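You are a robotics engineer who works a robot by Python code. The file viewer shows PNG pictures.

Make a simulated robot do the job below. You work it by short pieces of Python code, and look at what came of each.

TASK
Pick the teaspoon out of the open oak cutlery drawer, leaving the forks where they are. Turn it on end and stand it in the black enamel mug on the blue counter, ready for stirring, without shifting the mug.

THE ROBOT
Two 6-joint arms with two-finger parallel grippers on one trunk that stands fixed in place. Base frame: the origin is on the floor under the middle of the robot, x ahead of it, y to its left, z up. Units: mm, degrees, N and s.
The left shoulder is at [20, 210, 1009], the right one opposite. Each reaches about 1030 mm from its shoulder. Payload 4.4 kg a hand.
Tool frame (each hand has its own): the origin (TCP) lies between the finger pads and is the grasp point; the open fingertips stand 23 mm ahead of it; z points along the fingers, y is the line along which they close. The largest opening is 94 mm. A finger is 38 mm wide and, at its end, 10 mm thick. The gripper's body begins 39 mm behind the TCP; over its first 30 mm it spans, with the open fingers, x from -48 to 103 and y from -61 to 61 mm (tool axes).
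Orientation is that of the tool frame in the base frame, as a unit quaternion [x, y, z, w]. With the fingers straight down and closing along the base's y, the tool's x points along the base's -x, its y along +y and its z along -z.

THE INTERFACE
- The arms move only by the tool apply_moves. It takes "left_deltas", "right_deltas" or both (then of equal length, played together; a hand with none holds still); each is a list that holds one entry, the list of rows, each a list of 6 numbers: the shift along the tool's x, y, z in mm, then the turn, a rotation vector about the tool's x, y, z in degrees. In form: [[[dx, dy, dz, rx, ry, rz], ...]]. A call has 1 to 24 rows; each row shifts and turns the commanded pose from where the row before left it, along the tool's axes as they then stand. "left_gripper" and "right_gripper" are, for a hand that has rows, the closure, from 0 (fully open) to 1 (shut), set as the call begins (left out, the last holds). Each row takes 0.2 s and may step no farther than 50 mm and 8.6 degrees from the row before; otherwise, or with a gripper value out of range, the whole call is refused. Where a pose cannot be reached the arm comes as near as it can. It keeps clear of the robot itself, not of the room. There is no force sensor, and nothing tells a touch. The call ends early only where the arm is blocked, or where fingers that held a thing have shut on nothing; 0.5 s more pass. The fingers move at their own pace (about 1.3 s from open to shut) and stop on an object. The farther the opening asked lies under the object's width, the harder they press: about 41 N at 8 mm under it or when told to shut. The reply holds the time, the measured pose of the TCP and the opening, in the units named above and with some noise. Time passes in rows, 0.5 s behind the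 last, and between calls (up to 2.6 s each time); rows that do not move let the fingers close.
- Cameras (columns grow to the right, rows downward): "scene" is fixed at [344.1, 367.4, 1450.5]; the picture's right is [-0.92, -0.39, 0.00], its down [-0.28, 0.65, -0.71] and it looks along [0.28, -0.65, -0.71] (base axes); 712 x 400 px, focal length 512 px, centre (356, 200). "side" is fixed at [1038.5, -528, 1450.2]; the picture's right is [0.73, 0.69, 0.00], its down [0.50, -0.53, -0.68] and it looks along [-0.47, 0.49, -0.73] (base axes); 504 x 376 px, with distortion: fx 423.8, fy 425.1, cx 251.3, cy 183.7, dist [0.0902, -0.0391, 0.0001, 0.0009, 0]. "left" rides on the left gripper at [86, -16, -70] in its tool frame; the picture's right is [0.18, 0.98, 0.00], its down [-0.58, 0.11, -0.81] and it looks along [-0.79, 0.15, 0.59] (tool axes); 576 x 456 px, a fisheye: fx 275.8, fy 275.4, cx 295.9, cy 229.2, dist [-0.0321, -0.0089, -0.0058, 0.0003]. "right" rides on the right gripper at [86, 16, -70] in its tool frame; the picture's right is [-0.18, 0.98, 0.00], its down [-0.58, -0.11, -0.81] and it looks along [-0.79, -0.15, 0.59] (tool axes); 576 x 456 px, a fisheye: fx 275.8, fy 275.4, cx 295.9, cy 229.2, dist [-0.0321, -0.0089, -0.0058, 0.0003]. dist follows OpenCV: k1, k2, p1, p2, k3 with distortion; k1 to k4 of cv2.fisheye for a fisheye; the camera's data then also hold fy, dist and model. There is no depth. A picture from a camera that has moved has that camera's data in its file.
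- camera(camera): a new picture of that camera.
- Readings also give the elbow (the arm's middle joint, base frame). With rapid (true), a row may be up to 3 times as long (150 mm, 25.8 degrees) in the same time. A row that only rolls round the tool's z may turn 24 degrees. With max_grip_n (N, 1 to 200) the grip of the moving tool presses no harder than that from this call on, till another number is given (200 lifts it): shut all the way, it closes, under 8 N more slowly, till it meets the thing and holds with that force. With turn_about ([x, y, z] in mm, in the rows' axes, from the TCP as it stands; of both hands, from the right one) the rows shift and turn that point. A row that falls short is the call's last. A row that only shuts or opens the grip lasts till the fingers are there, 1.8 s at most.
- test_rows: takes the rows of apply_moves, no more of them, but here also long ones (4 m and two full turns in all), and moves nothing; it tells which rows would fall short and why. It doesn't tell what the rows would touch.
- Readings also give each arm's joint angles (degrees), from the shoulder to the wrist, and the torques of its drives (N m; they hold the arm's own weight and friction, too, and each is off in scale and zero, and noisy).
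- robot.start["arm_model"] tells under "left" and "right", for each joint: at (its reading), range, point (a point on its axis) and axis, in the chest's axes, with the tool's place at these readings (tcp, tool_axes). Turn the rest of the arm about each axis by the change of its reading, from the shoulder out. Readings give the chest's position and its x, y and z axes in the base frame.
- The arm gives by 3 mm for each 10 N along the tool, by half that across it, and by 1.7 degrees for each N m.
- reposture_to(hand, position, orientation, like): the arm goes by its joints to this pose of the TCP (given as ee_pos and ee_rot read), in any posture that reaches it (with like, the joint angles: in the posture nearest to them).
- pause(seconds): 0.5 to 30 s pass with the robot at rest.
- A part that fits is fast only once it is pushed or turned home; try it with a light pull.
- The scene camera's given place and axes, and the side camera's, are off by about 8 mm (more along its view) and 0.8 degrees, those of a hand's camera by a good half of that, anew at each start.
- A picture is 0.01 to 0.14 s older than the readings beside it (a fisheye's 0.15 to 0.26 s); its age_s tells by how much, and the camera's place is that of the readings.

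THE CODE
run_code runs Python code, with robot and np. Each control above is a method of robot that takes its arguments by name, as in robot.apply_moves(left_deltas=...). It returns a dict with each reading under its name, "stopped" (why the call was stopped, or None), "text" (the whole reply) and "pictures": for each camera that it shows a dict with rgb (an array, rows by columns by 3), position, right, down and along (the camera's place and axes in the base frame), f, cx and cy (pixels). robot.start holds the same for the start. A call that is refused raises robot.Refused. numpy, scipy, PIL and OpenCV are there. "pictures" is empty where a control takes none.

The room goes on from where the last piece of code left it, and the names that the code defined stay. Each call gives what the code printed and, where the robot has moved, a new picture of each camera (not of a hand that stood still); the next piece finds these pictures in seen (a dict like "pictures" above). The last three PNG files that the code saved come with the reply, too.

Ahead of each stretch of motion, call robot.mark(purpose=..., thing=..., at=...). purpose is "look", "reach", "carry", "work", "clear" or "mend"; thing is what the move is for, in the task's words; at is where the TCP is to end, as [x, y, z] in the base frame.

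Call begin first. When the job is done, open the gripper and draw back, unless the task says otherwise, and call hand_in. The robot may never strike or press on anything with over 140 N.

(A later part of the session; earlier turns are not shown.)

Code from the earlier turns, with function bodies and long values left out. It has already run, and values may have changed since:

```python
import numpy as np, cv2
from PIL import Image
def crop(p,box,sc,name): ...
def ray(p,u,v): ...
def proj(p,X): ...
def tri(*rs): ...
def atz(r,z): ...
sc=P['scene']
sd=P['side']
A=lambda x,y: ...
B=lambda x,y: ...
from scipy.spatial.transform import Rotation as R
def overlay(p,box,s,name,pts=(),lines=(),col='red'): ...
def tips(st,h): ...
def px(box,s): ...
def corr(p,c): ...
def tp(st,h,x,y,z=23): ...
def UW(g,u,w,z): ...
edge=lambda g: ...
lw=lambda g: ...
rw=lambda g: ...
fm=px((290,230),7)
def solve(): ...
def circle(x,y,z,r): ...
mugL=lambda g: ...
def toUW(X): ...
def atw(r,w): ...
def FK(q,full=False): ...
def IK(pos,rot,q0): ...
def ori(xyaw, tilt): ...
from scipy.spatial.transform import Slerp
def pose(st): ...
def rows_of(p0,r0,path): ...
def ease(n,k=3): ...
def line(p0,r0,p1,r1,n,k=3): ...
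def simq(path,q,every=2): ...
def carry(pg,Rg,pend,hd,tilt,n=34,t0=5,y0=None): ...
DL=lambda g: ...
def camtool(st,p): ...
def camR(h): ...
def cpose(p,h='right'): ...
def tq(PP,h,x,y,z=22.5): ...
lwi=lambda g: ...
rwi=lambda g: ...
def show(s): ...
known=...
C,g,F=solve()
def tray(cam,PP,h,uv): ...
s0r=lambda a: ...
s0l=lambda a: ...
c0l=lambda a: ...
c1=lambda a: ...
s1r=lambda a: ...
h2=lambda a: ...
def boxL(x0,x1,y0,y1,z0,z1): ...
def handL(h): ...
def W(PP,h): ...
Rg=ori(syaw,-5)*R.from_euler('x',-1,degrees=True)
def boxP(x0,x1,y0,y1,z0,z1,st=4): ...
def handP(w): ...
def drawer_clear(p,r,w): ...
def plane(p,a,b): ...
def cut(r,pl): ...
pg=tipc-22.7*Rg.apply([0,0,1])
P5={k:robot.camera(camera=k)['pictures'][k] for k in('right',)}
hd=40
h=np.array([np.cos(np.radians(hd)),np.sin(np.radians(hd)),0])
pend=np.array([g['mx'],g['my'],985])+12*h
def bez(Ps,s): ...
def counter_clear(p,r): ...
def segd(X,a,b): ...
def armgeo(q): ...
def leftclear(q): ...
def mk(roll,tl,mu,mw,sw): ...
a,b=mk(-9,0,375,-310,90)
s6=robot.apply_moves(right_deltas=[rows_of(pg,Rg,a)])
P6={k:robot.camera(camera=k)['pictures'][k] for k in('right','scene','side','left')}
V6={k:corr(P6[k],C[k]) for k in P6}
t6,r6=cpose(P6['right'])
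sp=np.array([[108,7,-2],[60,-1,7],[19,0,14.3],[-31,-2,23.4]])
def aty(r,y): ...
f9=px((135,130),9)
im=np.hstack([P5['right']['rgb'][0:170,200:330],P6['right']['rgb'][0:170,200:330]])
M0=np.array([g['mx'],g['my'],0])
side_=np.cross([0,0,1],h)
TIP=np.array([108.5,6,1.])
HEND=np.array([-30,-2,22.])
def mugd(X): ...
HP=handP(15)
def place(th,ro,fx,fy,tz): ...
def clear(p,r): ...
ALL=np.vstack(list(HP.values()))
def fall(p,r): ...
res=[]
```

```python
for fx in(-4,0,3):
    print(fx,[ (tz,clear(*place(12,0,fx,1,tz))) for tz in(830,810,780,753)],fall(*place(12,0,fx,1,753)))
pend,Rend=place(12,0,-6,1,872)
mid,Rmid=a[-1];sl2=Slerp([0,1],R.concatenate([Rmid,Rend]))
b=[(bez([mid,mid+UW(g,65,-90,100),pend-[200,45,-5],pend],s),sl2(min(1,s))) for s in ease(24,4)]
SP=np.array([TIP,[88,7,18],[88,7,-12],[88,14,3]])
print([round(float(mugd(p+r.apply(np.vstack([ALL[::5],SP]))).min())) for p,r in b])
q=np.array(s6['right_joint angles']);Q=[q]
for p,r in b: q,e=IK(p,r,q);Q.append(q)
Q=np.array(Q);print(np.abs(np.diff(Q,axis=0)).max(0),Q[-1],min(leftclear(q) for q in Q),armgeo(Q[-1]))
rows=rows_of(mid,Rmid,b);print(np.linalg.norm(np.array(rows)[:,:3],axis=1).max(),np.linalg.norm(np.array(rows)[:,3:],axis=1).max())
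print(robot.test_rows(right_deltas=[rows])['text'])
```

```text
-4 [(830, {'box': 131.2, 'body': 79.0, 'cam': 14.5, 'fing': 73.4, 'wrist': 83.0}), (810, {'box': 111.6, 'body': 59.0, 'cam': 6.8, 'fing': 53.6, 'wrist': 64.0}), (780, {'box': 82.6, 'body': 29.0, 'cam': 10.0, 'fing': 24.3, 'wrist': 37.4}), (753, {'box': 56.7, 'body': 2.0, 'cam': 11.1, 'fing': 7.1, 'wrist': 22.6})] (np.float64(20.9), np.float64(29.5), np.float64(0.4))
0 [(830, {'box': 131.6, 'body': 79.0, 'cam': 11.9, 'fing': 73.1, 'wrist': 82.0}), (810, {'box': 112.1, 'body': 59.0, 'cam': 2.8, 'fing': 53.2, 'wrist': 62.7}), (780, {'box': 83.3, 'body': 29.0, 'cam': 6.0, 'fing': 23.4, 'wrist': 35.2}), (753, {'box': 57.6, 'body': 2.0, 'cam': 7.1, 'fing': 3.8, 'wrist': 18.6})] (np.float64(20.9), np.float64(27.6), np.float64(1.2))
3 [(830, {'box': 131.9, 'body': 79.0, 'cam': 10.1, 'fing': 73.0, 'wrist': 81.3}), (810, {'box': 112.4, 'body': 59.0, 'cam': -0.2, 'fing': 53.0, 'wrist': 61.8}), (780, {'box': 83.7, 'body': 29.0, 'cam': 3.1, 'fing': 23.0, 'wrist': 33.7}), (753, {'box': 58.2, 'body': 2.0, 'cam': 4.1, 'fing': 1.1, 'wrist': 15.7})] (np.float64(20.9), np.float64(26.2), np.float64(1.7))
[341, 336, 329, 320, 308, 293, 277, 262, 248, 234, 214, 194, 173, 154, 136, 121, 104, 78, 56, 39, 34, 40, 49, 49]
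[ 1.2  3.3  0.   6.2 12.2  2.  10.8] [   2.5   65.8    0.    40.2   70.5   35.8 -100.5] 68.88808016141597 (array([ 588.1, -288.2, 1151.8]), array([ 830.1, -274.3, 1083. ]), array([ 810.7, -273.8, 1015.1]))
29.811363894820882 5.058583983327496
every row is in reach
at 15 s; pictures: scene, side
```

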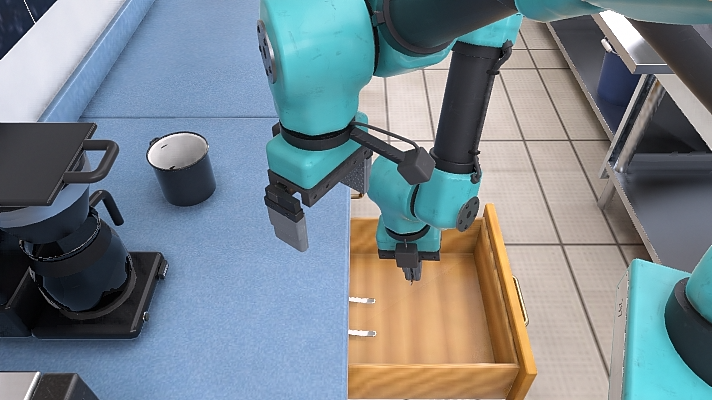

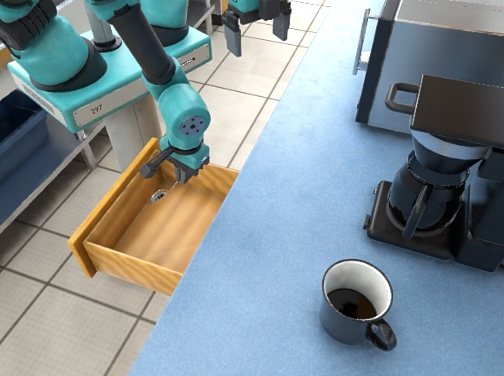

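```python
Vs=corr(sc,C['scene']);Vd=corr(sd,C['side'])
obs=[tri(ray(Vs,118,224),ray(Vd,407,237)),tri(ray(Vs,114,144),ray(Vd,388,106)),tri(ray(Vs,96,123),ray(Vd,410,126))]
print(obs)
dmin=min(np.linalg.norm(p+r.apply(ALL[::9])-o[0],axis=1).min() for p,r in b for o in obs);print(dmin)
assert dmin>60
s7=robot.apply_moves(right_deltas=[rows]);show(s7)
P7={k:robot.camera(camera=k)['pictures'][k] for k in('right','scene','side','left')}
V7={k:corr(P7[k],C[k]) for k in P7}
t7,r7=cpose(P7['right']);print(t7,pend)
sp=np.array([TIP,[60.8,-1,8.4],HEND]+[[x,y,22.7] for x in(-19,19) for y in(-9,9)]+[[25,y,-39] for y in(-46.5,46.5)])
overlay(V7['scene'],(90,0,270,215),5,'a.png',t7+r7.apply(sp),mugL(g))
overlay(V7['side'],(290,180,450,360),6,'b.png',t7+r7.apply(sp),mugL(g))
overlay(V7['right'],(120,0,400,200),4,'c.png',t7+r7.apply(sp),mugL(g))
```

```text
[(array([930.9,  -0.7, 808.1]), [0.2, 0.2]), (array([ 819.4,   24.8, 1031.3]), [0.7, 0.7]), (array([ 869.9,    1. , 1032.8]), [0.0, 0.0])]
150.1310033689553
{'stopped': None, 't': 20.2, 'right_ee_pos': [943.9, -163.4, 977.4], 'right_ee_rot': [-0.267, 0.73, 0.214, 0.592], 'right_grip_width': 2.4, 'right_joint angles': [2.6, 65.9, 0.0, 39.9, 70.2, 36.1, -100.4], 'right_joint torques': [-10.93, -38.93, 0.99, -11.85, 0.28, -0.03, 0.11], 'right_elbow': [464.6, -281.8, 1144.6], "right joints allow a turn about the tool's z of": [270.0, -70.0]}
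[ 943.2 -163.5  976.9] [ 943.3 -162.4  978.3]
at 20 s; pictures: scene, right, side, a.png, b.png, c.png
```

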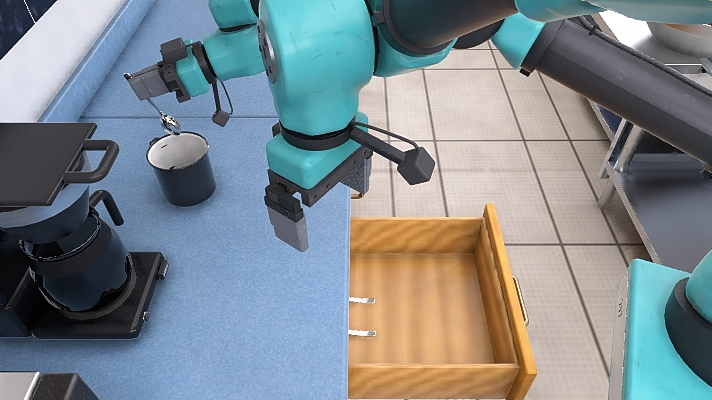

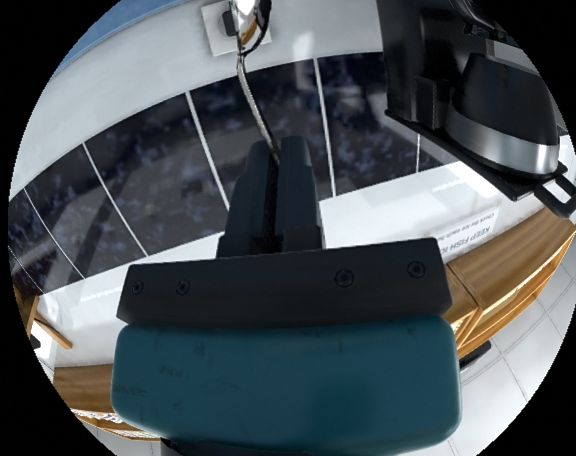

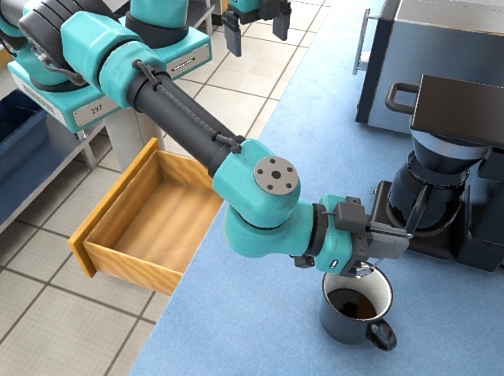

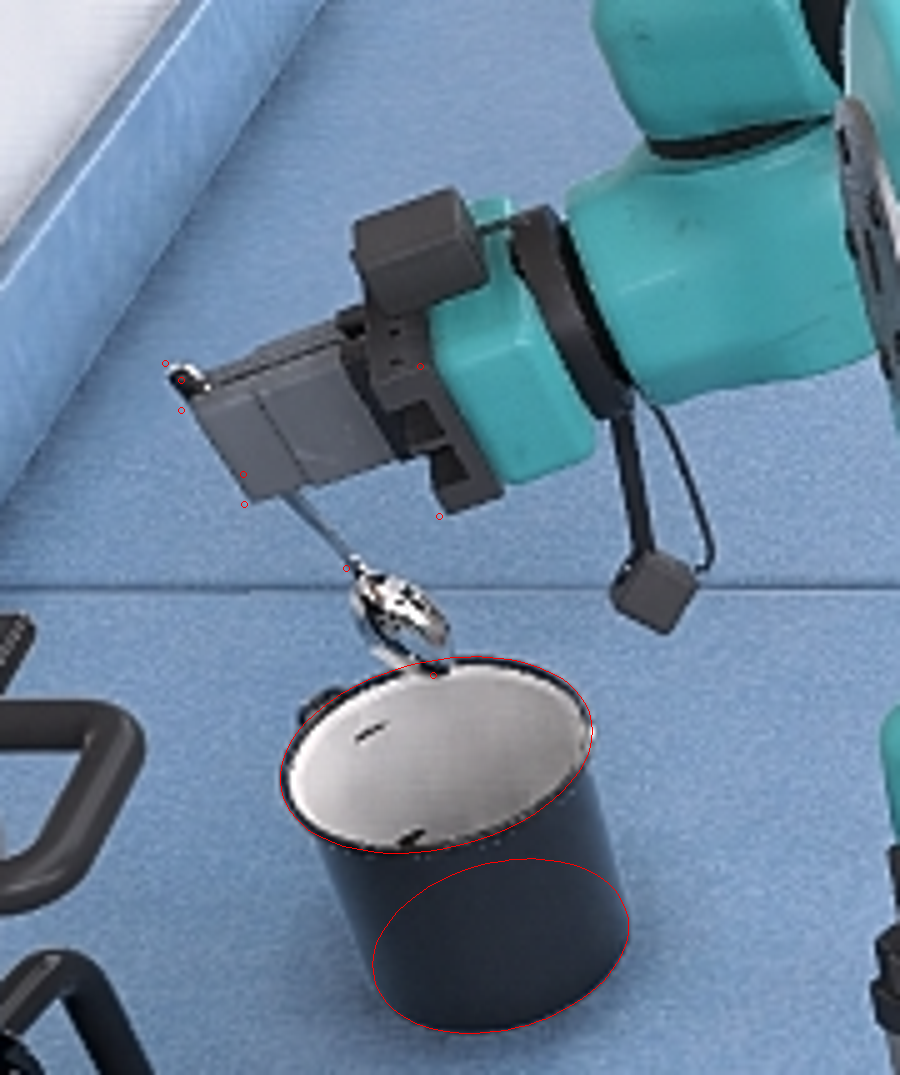

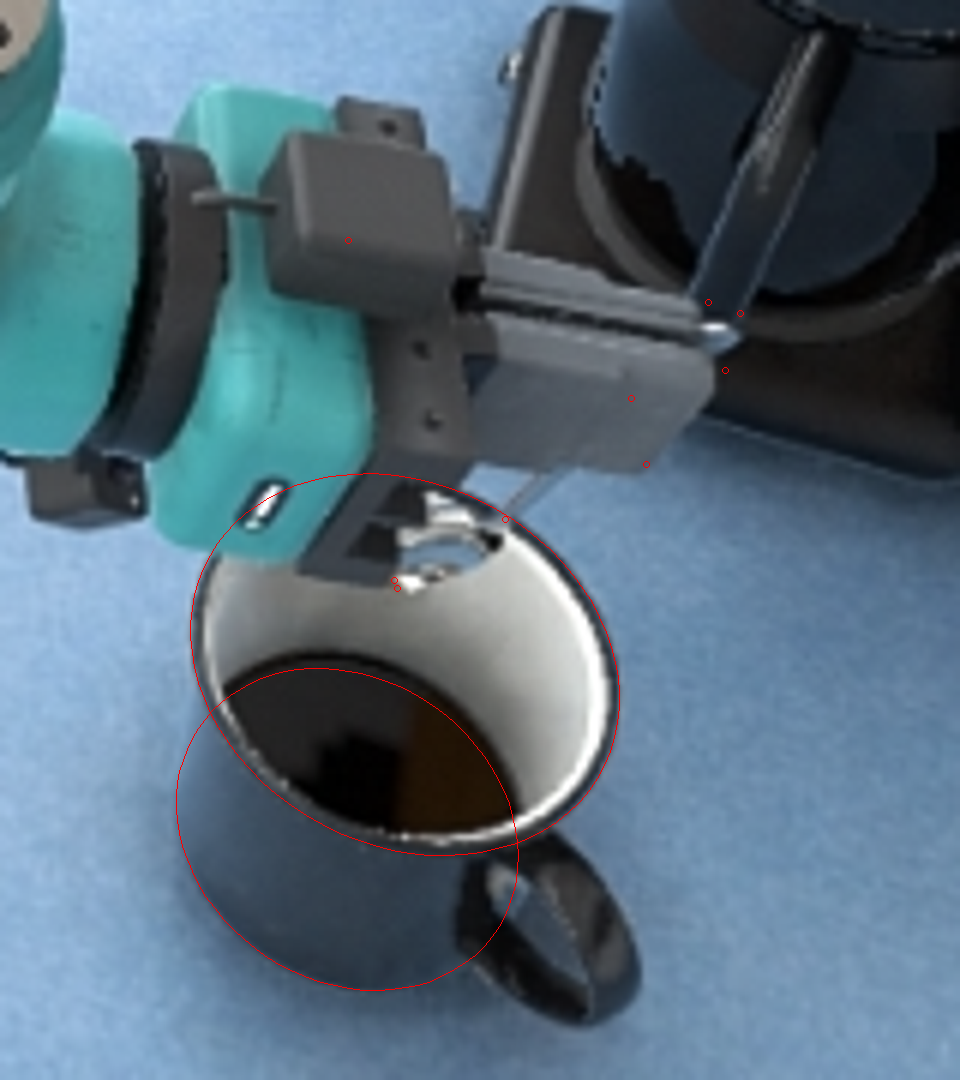

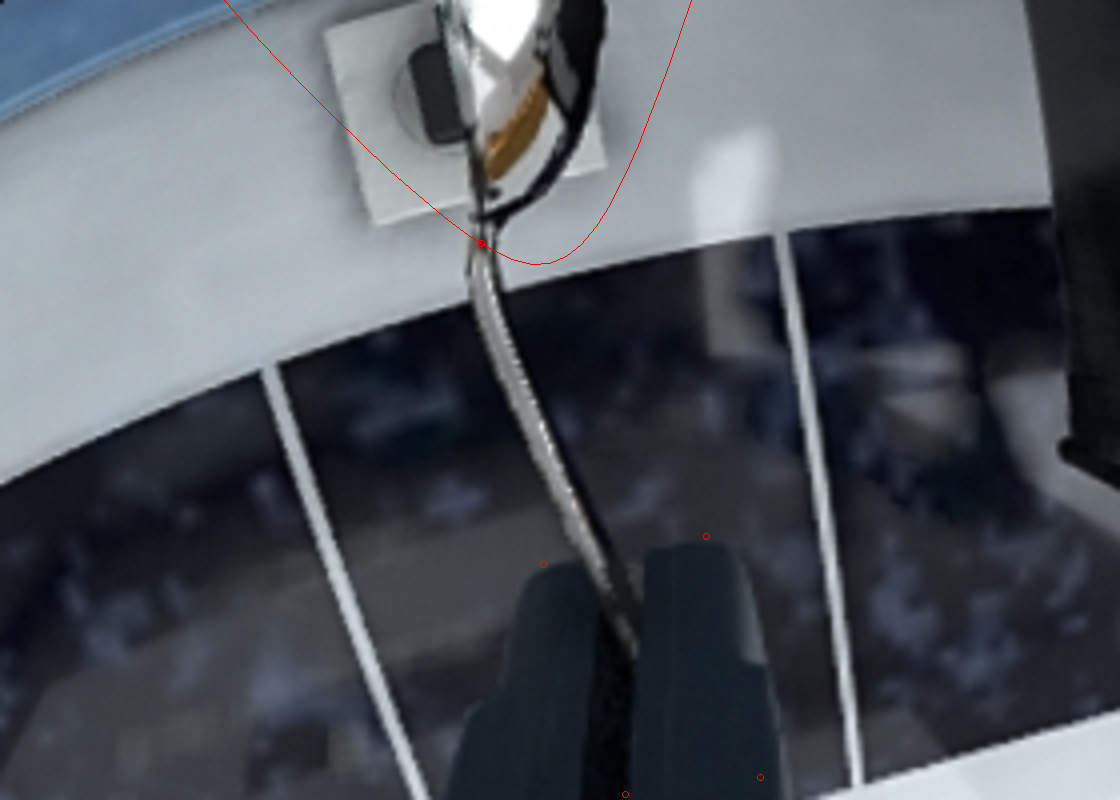

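```python
g5=px((90,0),5);g6=px((290,180),6)
cur=(t7+pose(s7)[0])/2;T7=lambda *x:cur+r7.apply(x)
known+=[('sc0',g5(251,503),T7(19,9,22.5),.5),('sc0',g5(188,405),T7(-19,9,22.5),.6),('sc0',g5(448,515),T7(25,46.5,-39),.5),
        ('sd0',g6(645,472),T7(19,-10,22.5),.7),('sd0',g6(720,368),T7(-19,-9,22.5),.7),('sd0',g6(393,586),T7(25,-46.5,-39),.5),('sd0',g6(472,458),T7(-25,-46.5,-39),.5),('sd0',g6(420,108),T7(-25,46.5,-39),.5)]
C,g,F=solve()
V7={k:corr(P7[k],C[k]) for k in P7}
def tr7(cam,uv): o,d=ray(V7[cam],*uv);return r7.inv().apply(o-cur),r7.inv().apply(d)
print('tip',tri(tr7('scene',g5(444,673)),tr7('side',g6(396,586))))
print('end',tri(tr7('scene',g5(172,365)),tr7('side',g6(728,324))))
print('cam corner',aty(tr7('scene',g5(609,598)),25),aty(tr7('scene',g5(665,636)),30),aty(tr7('side',g6(146,512)),8))
cam=[cur+r7.apply(np.array([86,16,-70])+l@camR('right').T) for l in boxL(-13,13,-13,13,-28,-2)]+[cur+r7.apply(l) for l in boxL(-25,25,-46.5,46.5,-39,-53)]
overlay(V7['scene'],(115,25,245,175),7,'a.png',lines=cam+mugL(g))
overlay(V7['side'],(285,185,425,325),7,'b.png',lines=cam+mugL(g))
```

```text
scene [-1.62, 7.87, 10.97, -0.59, -0.08, 0.46]
side [5.71, 0.69, -3.34, -0.13, -0.29, 0.4]
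left [-1.85, 0.07, -1.01, -0.09, 0.26, -0.06]
right [4.97, 5.65, -2.67, 0.09, 0.16, 0.0]
{'yaw': (np.float64(22.7), np.float64(0.2)), 'cu': (np.float64(481.0), np.float64(1.7)), 'cz': (np.float64(739.9), np.float64(2.0)), 'wl': (np.float64(-178.7), np.float64(1.7)), 'wr': (np.float64(-505.0), np.float64(1.7)), 'dz': (np.float64(664.1), np.float64(1.5)), 'uf': (np.float64(215.8), np.float64(2.1)), 'fz': (np.float64(555.7), np.float64(1.4)), 'mx': (np.float64(929.0), np.float64(0.6)), 'my': (np.float64(-167.1), np.float64(0.7)), 'mr': (np.float64(55.3), np.float64(0.4)), 'mz': (np.float64(837.7), np.float64(0.9)), 'mb': (np.float64(48.8), np.float64(1.3))}
hend [ 413.3 -101.9  558.2] [0.9 1.  1.9]
btip [ 485.7 -221.6  565.6] [1.2 1.4 2.3]
neck [ 460.4 -181.7  568.9] [0.9 1.4 2.9]
pr [ 383.8 -408.2  683.7] [1.4 1.4 2. ]
pl [242.1 -70.8 685. ] [1.2 1.4 2.2]
pli [256.1 -64.4 684.8] [1.2 1.4 2.2]
pri [ 397.4 -404.4  681.9] [1.6 1.5 2.1]
fork1 [ 548.5 -175.7  559. ] [1.6 2.1 4.1]
fork2 [ 521.8 -109.4  556. ] [1.1 1.1 1.6]
seam [ 733.2 -505.2  733.2] [8.2 8.2 9.2]
fork3 [496.7 -43.6 553.8] [1.3 2.3 2.2]
flc [272.9 -84.8 553.6] [4.3 2.9 3.5]
ftc [273.6 -84.2 663.1] [2.3 1.8 1.4]
btip2 [ 378.8 -213.3  564.9] [1.3 1.  2.1]
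neck2 [ 362.8 -168.5  567.2] [1.5 0.9 1.7]
big [('kr0', array([-0.5,  2.1])), ('ksd0', array([ 2.8, -0.1])), ('fork2r1', array([-0.4, -2.3])), ('csc0rim', array([-2.8]))]
tip (array([108.2,   6.8,   0.3]), [1.5, 1.5])
end (array([-28.1,  -2.7,  22.1]), [0.6, 0.6])
cam corner [ 90.8  25.  -68.8] [110.2  30.  -80.6] [ 95.1   8.  -68.3]
at 20 s; pictures: a.png, b.png
```

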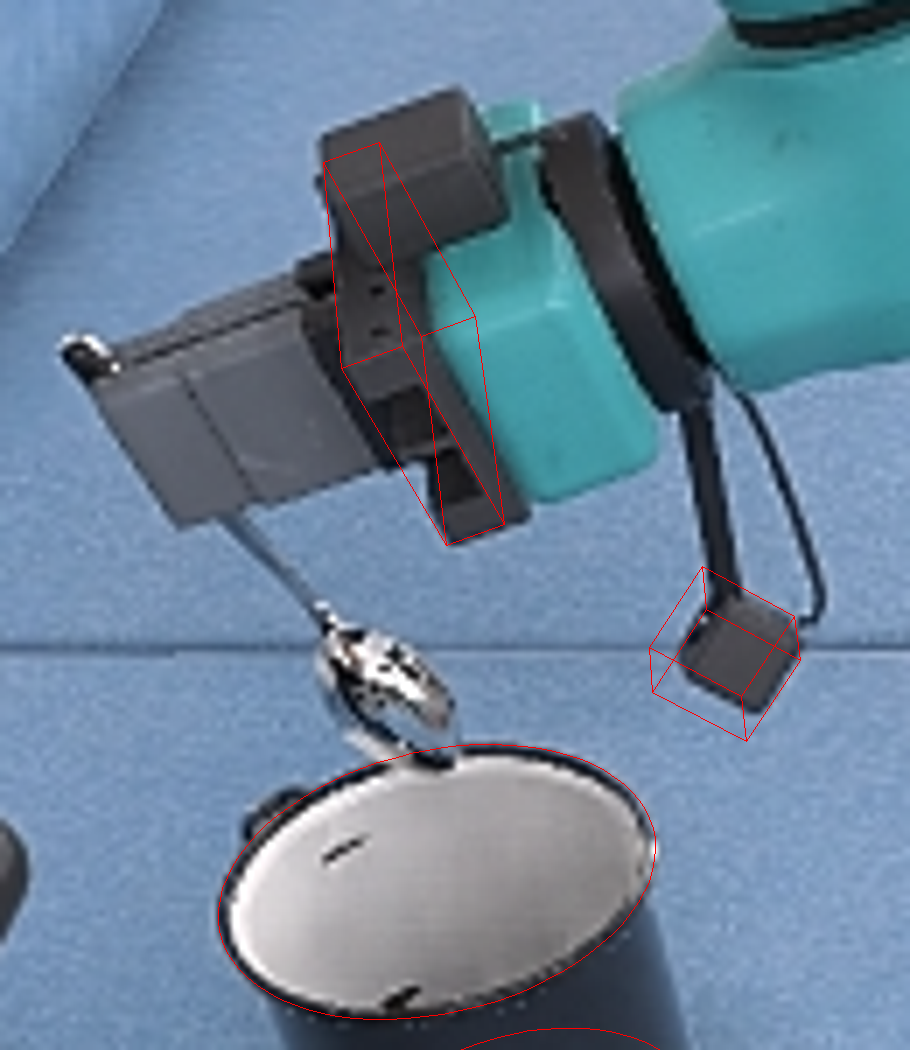

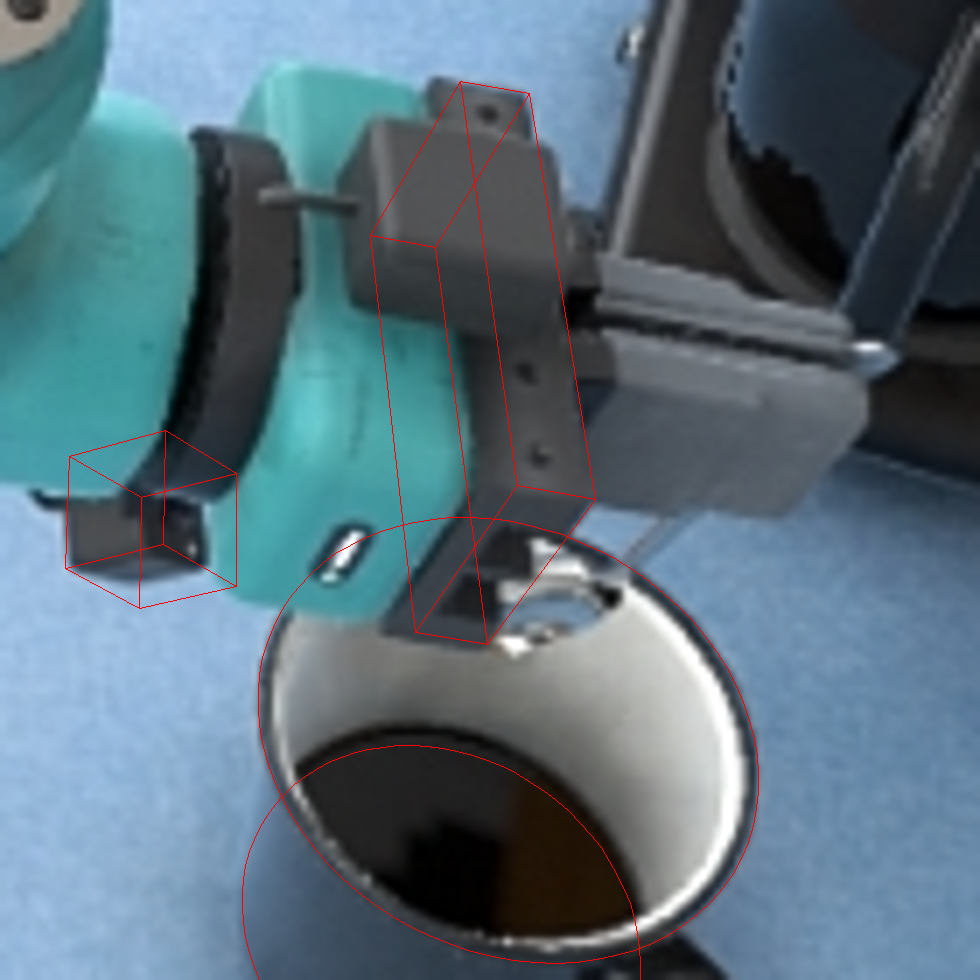

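```python
M0=np.array([g['mx'],g['my'],0])
pf,Rf=place(12.5,0,-2.5,1,753)
path=line(cur,r7,pf,Rf,13,4)
print([min(clear(p,r).values()) for p,r in path],clear(pf,Rf),fall(pf,Rf))
robot.mark(purpose='carry',thing='teaspoon',at=[float(v) for v in pf])
s8=robot.apply_moves(right_deltas=[rows_of(cur,r7,path)]);show(s8)
P8={k:robot.camera(camera=k)['pictures'][k] for k in('right','scene','side','left')}
V8={k:corr(P8[k],C[k]) for k in P8}
t8,r8=cpose(P8['right']);print(t8,pf)
overlay(V8['scene'],(125,90,255,220),7,'a.png',t8+r8.apply(sp),mugL(g))
overlay(V8['side'],(275,220,415,360),7,'b.png',t8+r8.apply(sp),mugL(g))
overlay(V8['right'],(0,0,576,456),2,'c.png',lines=[circle(g['mx'],g['my'],g['mz'],g['mr'])])
```

```text
[45.8, 41.7, 35.6, 27.4, 17.2, 8.4, 9.7, 9.7, 9.6, 9.5, 7.2, 4.8, 2.2] {'box': 57.5, 'body': 2.2, 'cam': 9.4, 'fing': 5.1, 'wrist': 20.4} (np.float64(21.4), np.float64(28.8), np.float64(0.7))
{'stopped': None, 't': 23.3, 'right_ee_pos': [947.2, -158.5, 858.9], 'right_ee_rot': [-0.263, 0.735, 0.21, 0.588], 'right_grip_width': 2.4, 'right_joint angles': [5.5, 76.0, 0.0, 35.0, 76.4, 36.6, -109.2], 'right_joint torques': [-12.44, -39.15, 1.44, -13.15, 0.45, 0.33, 0.21], 'right_elbow': [480.9, -277.1, 1064.7], "right joints allow a turn about the tool's z of": [280.0, -60.0]}
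[ 947.4 -157.1  858.4] [ 947.6 -158.1  859.1]
at 23 s; pictures: scene, right, side, a.png, b.png, c.png
```

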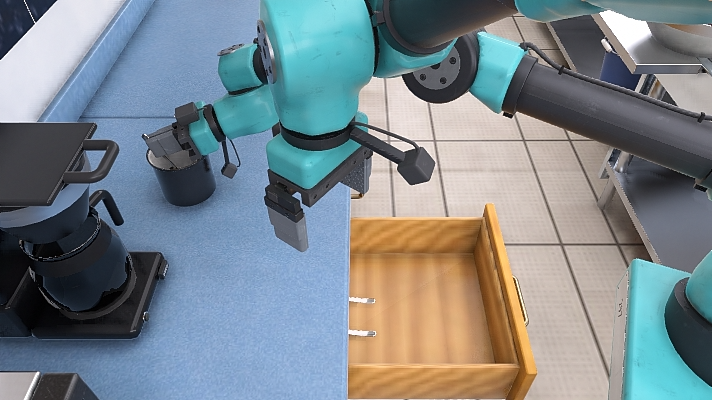

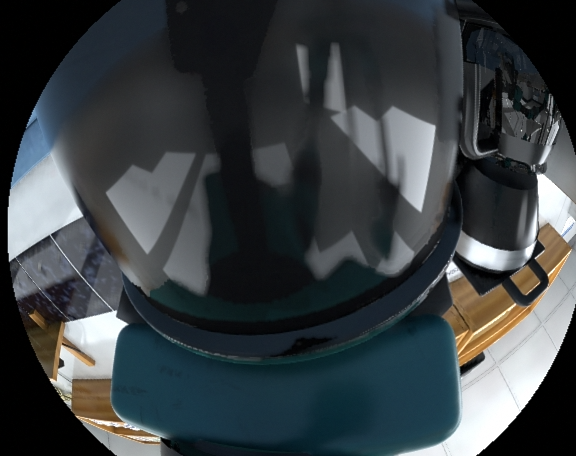

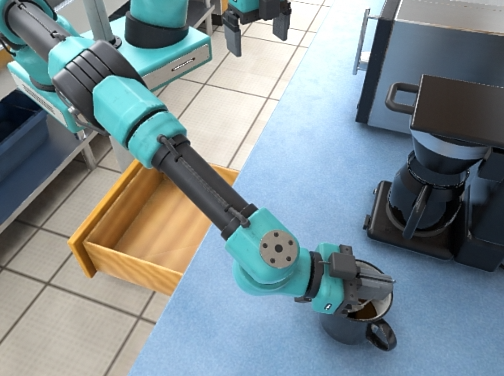

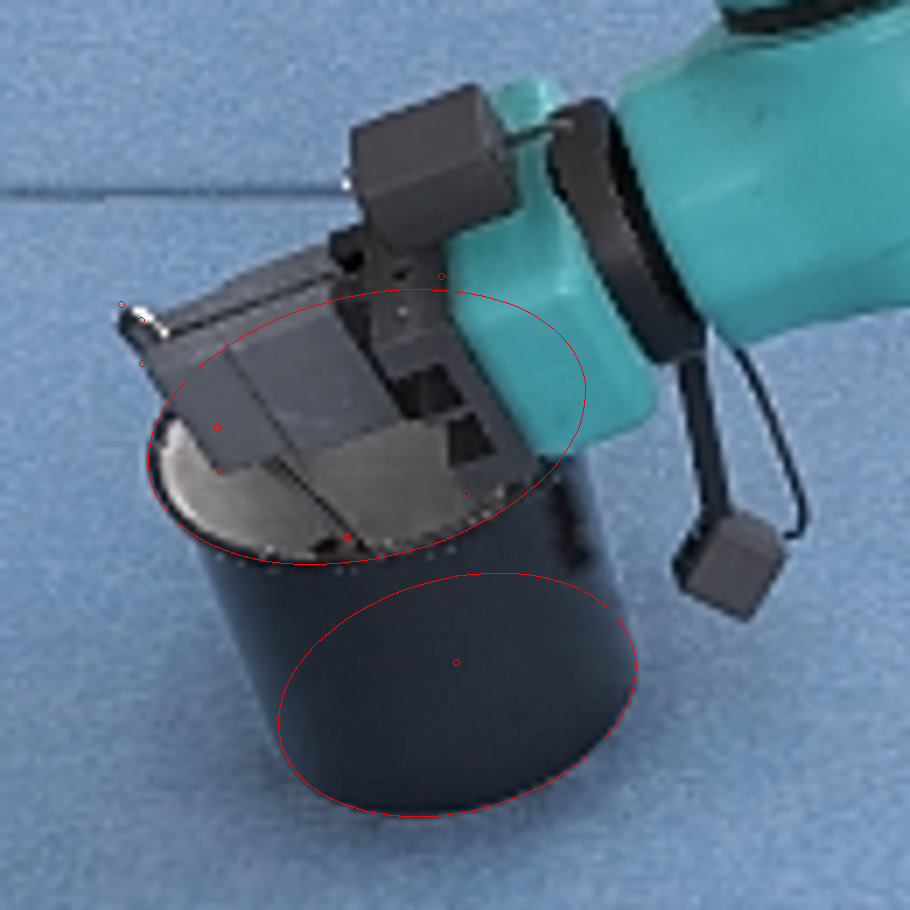

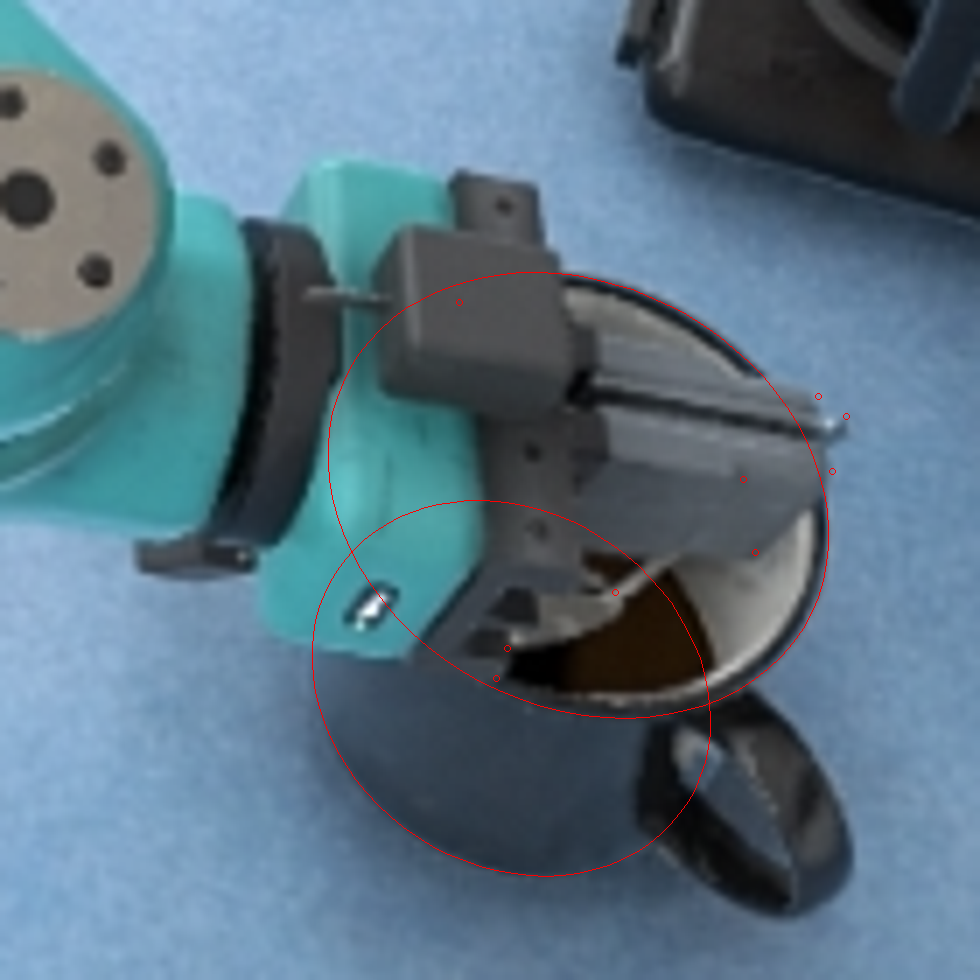

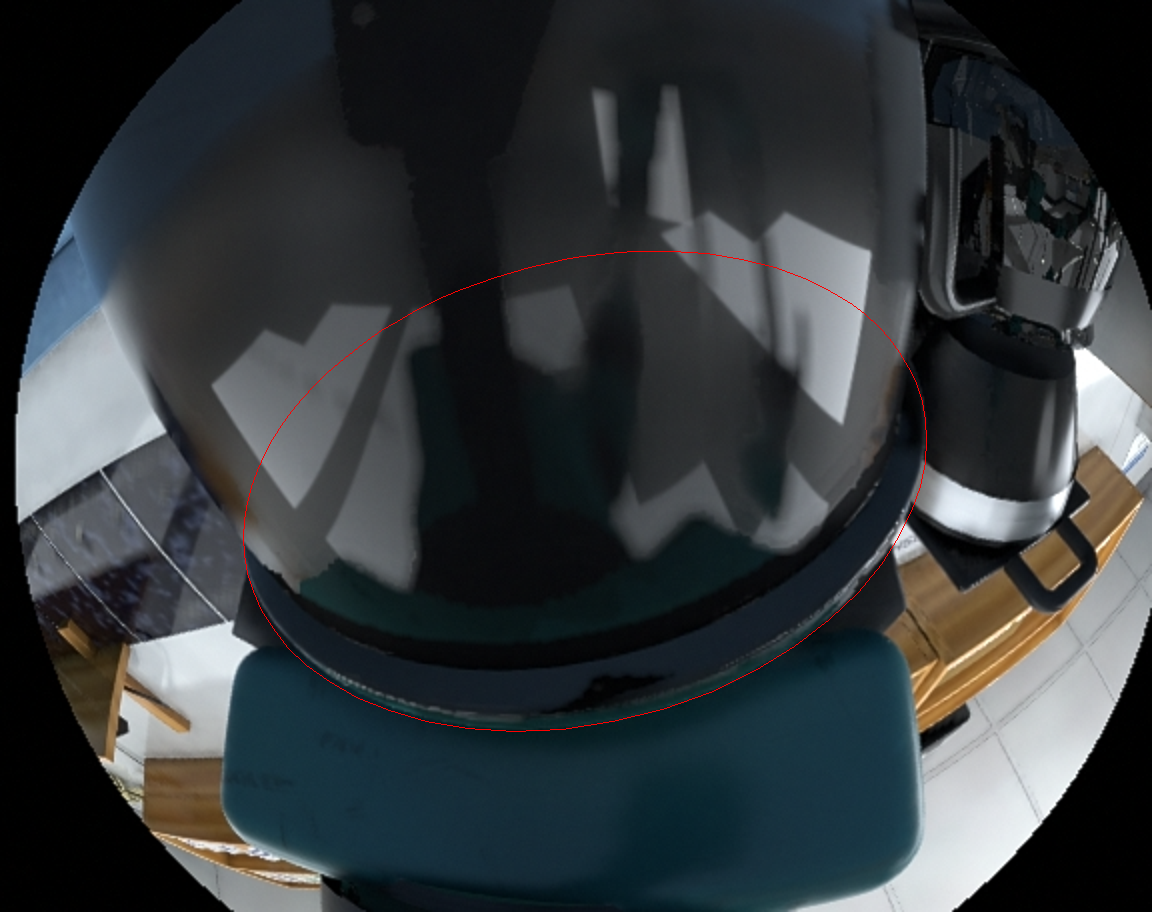

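```python
pback=pf-150*h+[0,0,130]
robot.mark(purpose='clear',thing='teaspoon',at=[float(v) for v in pback])
s9=robot.apply_moves(right_deltas=[[[0,0,0,0,0,0]]],right_gripper=0.84);show(s9)
P9={k:robot.camera(camera=k)['pictures'][k] for k in('scene','side','left')}
V9={k:corr(P9[k],C[k]) for k in P9}
overlay(V9['scene'],(125,90,255,220),7,'a.png',lines=mugL(g))
overlay(V9['side'],(275,220,415,360),7,'b.png',lines=mugL(g))
```

```text
{'stopped': None, 't': 23.9, 'right_ee_pos': [947.2, -158.6, 858.9], 'right_ee_rot': [-0.264, 0.735, 0.212, 0.588], 'right_grip_width': 14.6, 'right_joint angles': [5.5, 76.0, 0.0, 35.0, 76.4, 36.6, -109.3], 'right_joint torques': [-13.37, -39.24, 1.81, -12.21, 0.52, 0.19, 0.31], 'right_elbow': [482.0, -276.4, 1065.3], "right joints allow a turn about the tool's z of": [280.0, -60.0]}
at 24 s; pictures: scene, right, side, a.png, b.png
```

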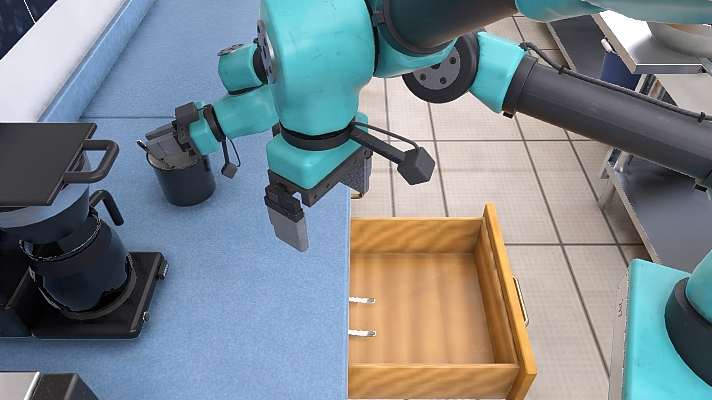

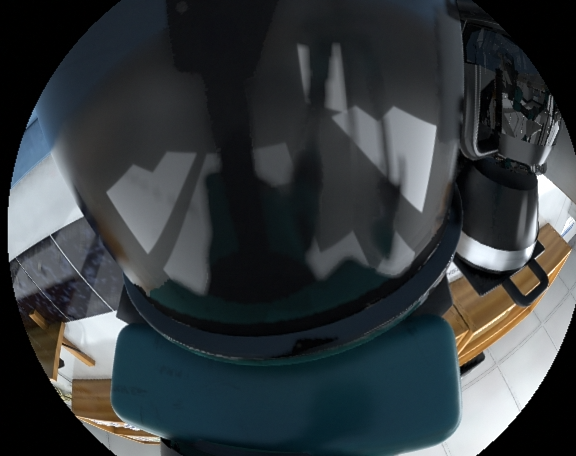

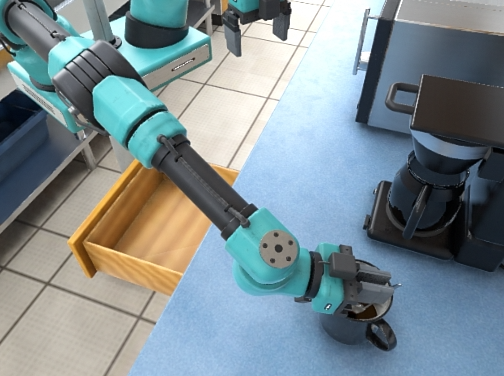

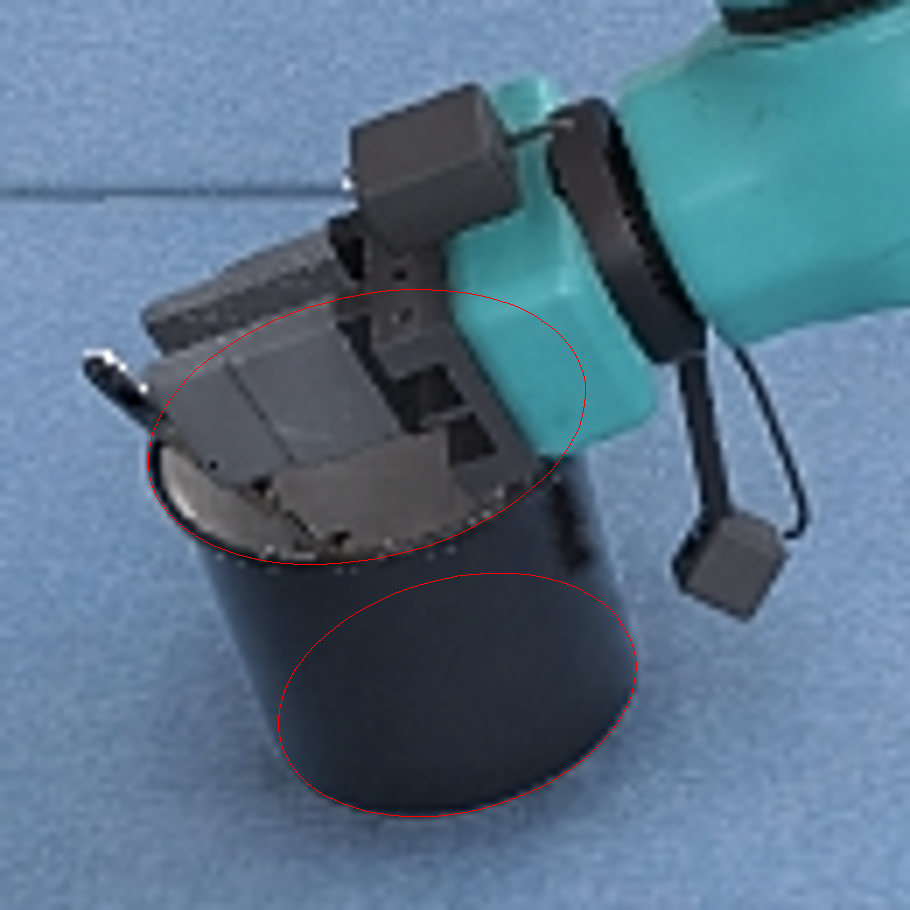

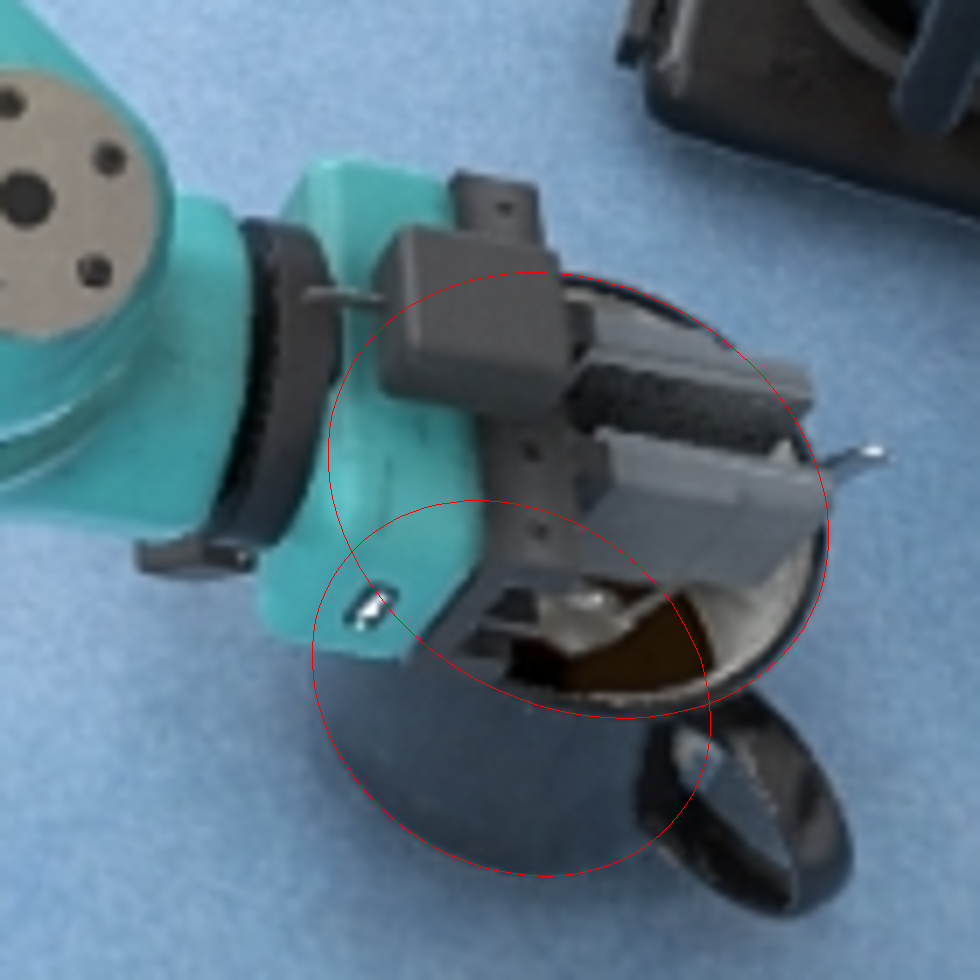

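```python
pm=pf+(pback-pf)*0.25
p1_=line(pf,Rf,pm,Rf,4,3);p2_=line(pm,Rf,pback,ori(hd+180,-62),8,2)
print([min(clear(p,r).values()) for p,r in p1_+p2_])
s10=robot.apply_moves(right_deltas=[rows_of(pf,Rf,p1_)])
assert s10['stopped'] is None
s11=robot.apply_moves(right_deltas=[rows_of(pm,Rf,p2_)],right_gripper=0.0);show(s11)
P11={k:robot.camera(camera=k)['pictures'][k] for k in('scene','side','left')}
V11={k:corr(P11[k],C[k]) for k in P11}
overlay(V11['scene'],(115,100,235,220),7,'a.png',lines=mugL(g)[:1])
overlay(V11['side'],(295,235,420,360),7,'b.png',lines=mugL(g)[:1])
crop(P11['left'],(60,0,400,290),3,'c.png')
```

```text
[7.6, 18.5, 29.3, 35.2, 40.3, 48.2, 59.3, 74.7, 93.1, 114.3, 129.3, 137.0]
{'stopped': None, 't': 27.5, 'right_ee_pos': [831.3, -254.5, 989.9], 'right_ee_rot': [-0.291, 0.807, 0.175, 0.483], 'right_grip_width': 93.8, 'right_joint angles': [6.0, 47.5, 0.0, 68.2, 55.6, 31.8, -94.6], 'right_joint torques': [-10.44, -32.85, 1.58, -11.41, 0.02, -0.18, 0.22], 'right_elbow': [392.3, -344.2, 1264.5], "right joints allow a turn about the tool's z of": [260.0, -70.0]}
at 27 s; pictures: scene, right, side, a.png, b.png, c.png
```

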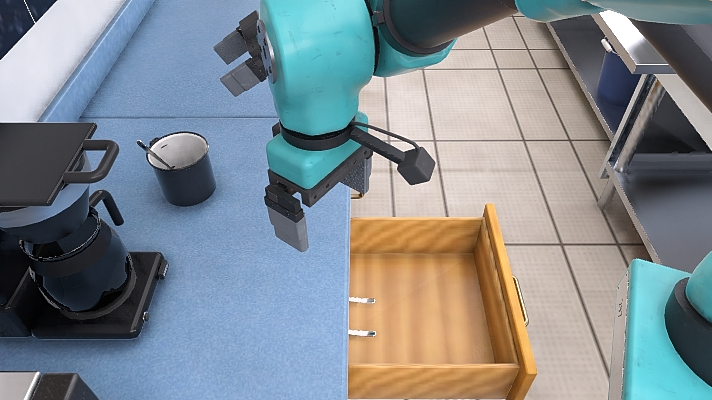

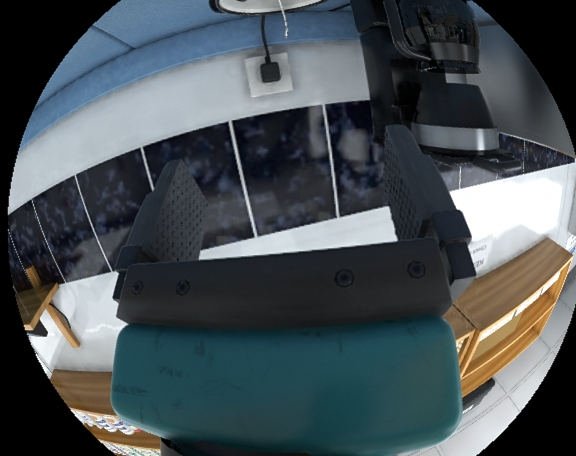

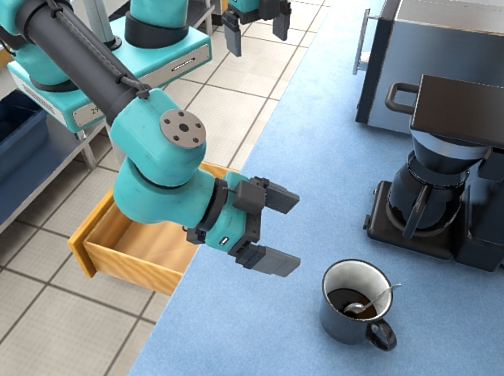

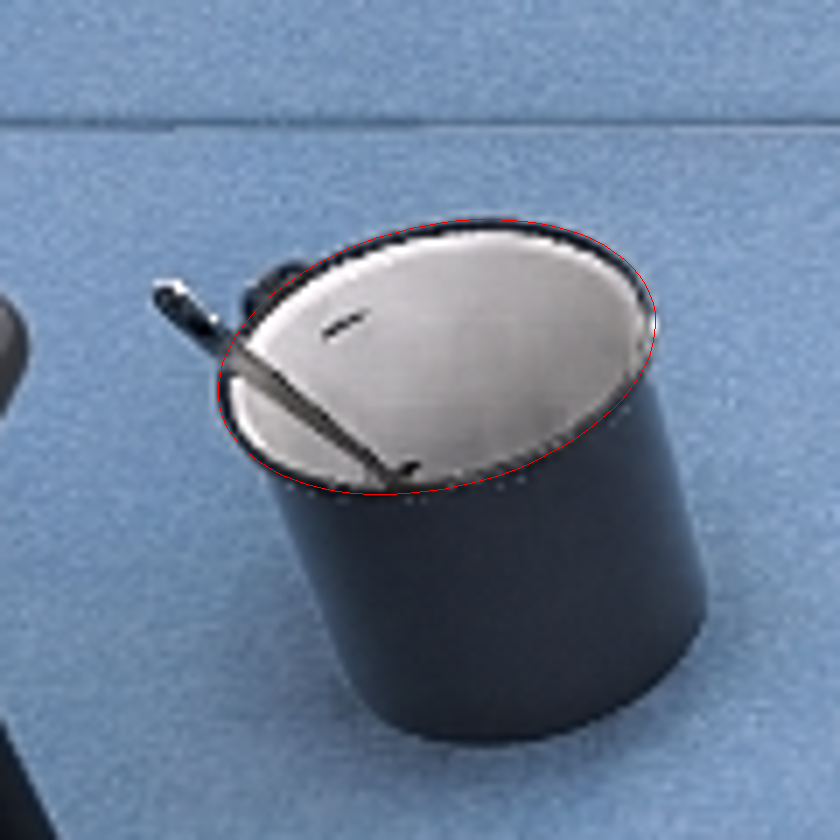

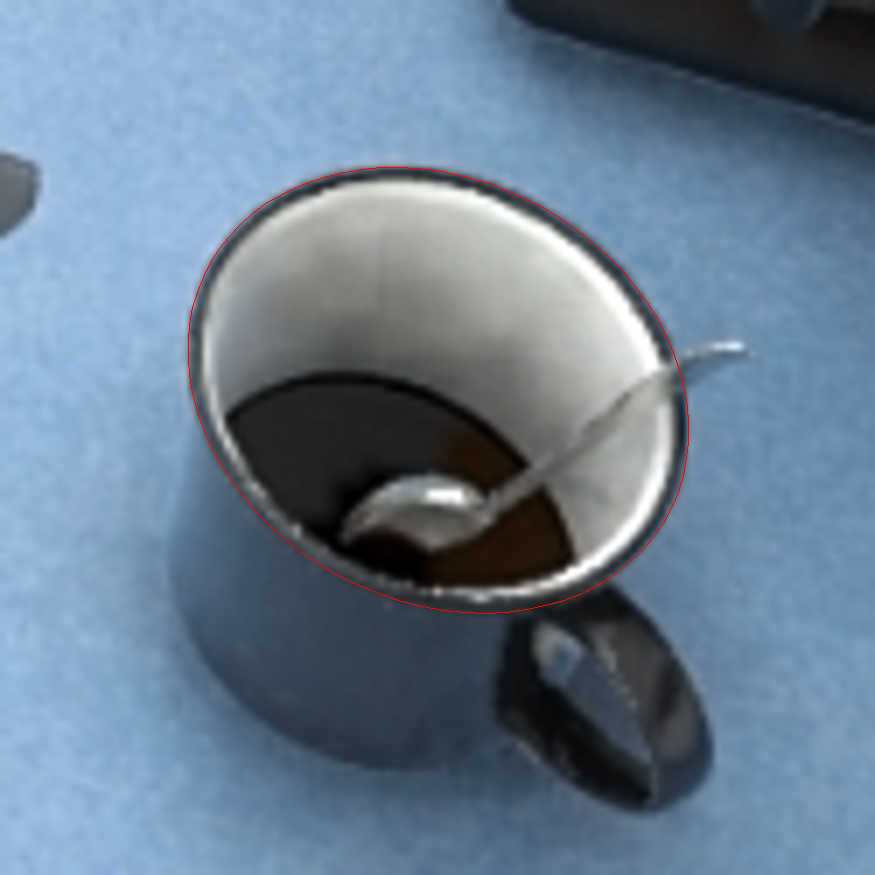

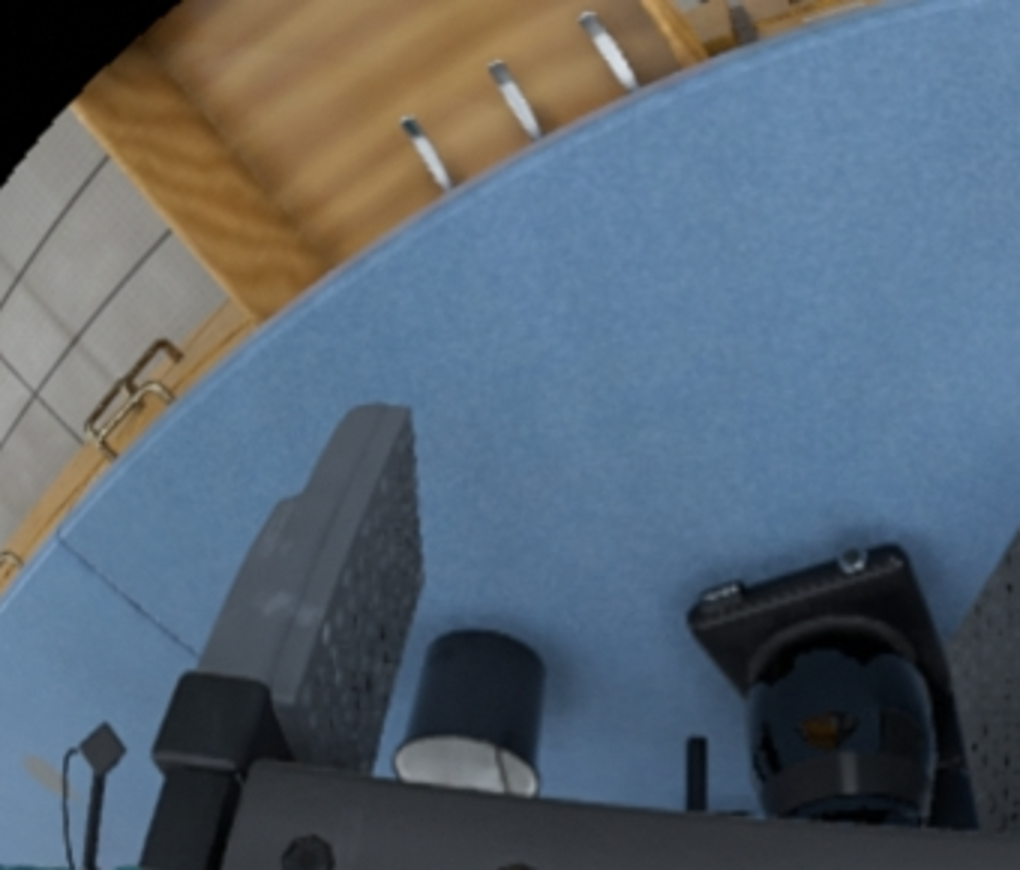

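```python
e1=tri(ray(V11['scene'],*px((115,100),7)(157,285)),ray(V11['side'],*px((295,235),7)(750,351)))[0]
e0=tri(ray(V9['scene'],*px((125,90),7)(87,354)),ray(V9['side'],*px((275,220),7)(890,456)))[0]
print('handle end',e0,e1,'lean',np.degrees(np.arccos((e1[2]-745)/139)))
gr=lambda p,b:cv2.cvtColor(p['rgb'].astype(np.uint8),cv2.COLOR_RGB2GRAY)[b[1]:b[3],b[0]:b[2]].astype(np.float32)
for n,a_,b_,bx in[('mug side',sd,P11['side'],(312,324,404,356)),('mug scene',sc,P11['scene'],(150,174,222,212))]:
    w=np.eye(2,3,dtype=np.float32);print(n,'px shift',cv2.findTransformECC(gr(a_,bx),gr(b_,bx),w,cv2.MOTION_TRANSLATION)[1][:,2].round(2).tolist())
def edge_x(p): r=p['rgb'][365,515:550].astype(int);return 515+np.where(r[:,0]-r[:,2]>80)[0].max()
print('drawer shift',np.linalg.norm(atz(ray(V11['scene'],edge_x(sc),365),685)-atz(ray(V11['scene'],edge_x(P11['scene']),365),685)))
```

```text
handle end [ 980.2 -133.6  869.3] [ 980.2 -133.5  869.1] lean 26.756832728494825
mug side px shift [-0.10000000149011612, 0.009999999776482582]
mug scene px shift [0.11999999731779099, -0.03999999910593033]
drawer shift 7.780011219094687
at 27 s; pictures: none, as the robot has not moved
```

Request:
hand_in()

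```text
Handed in.
```

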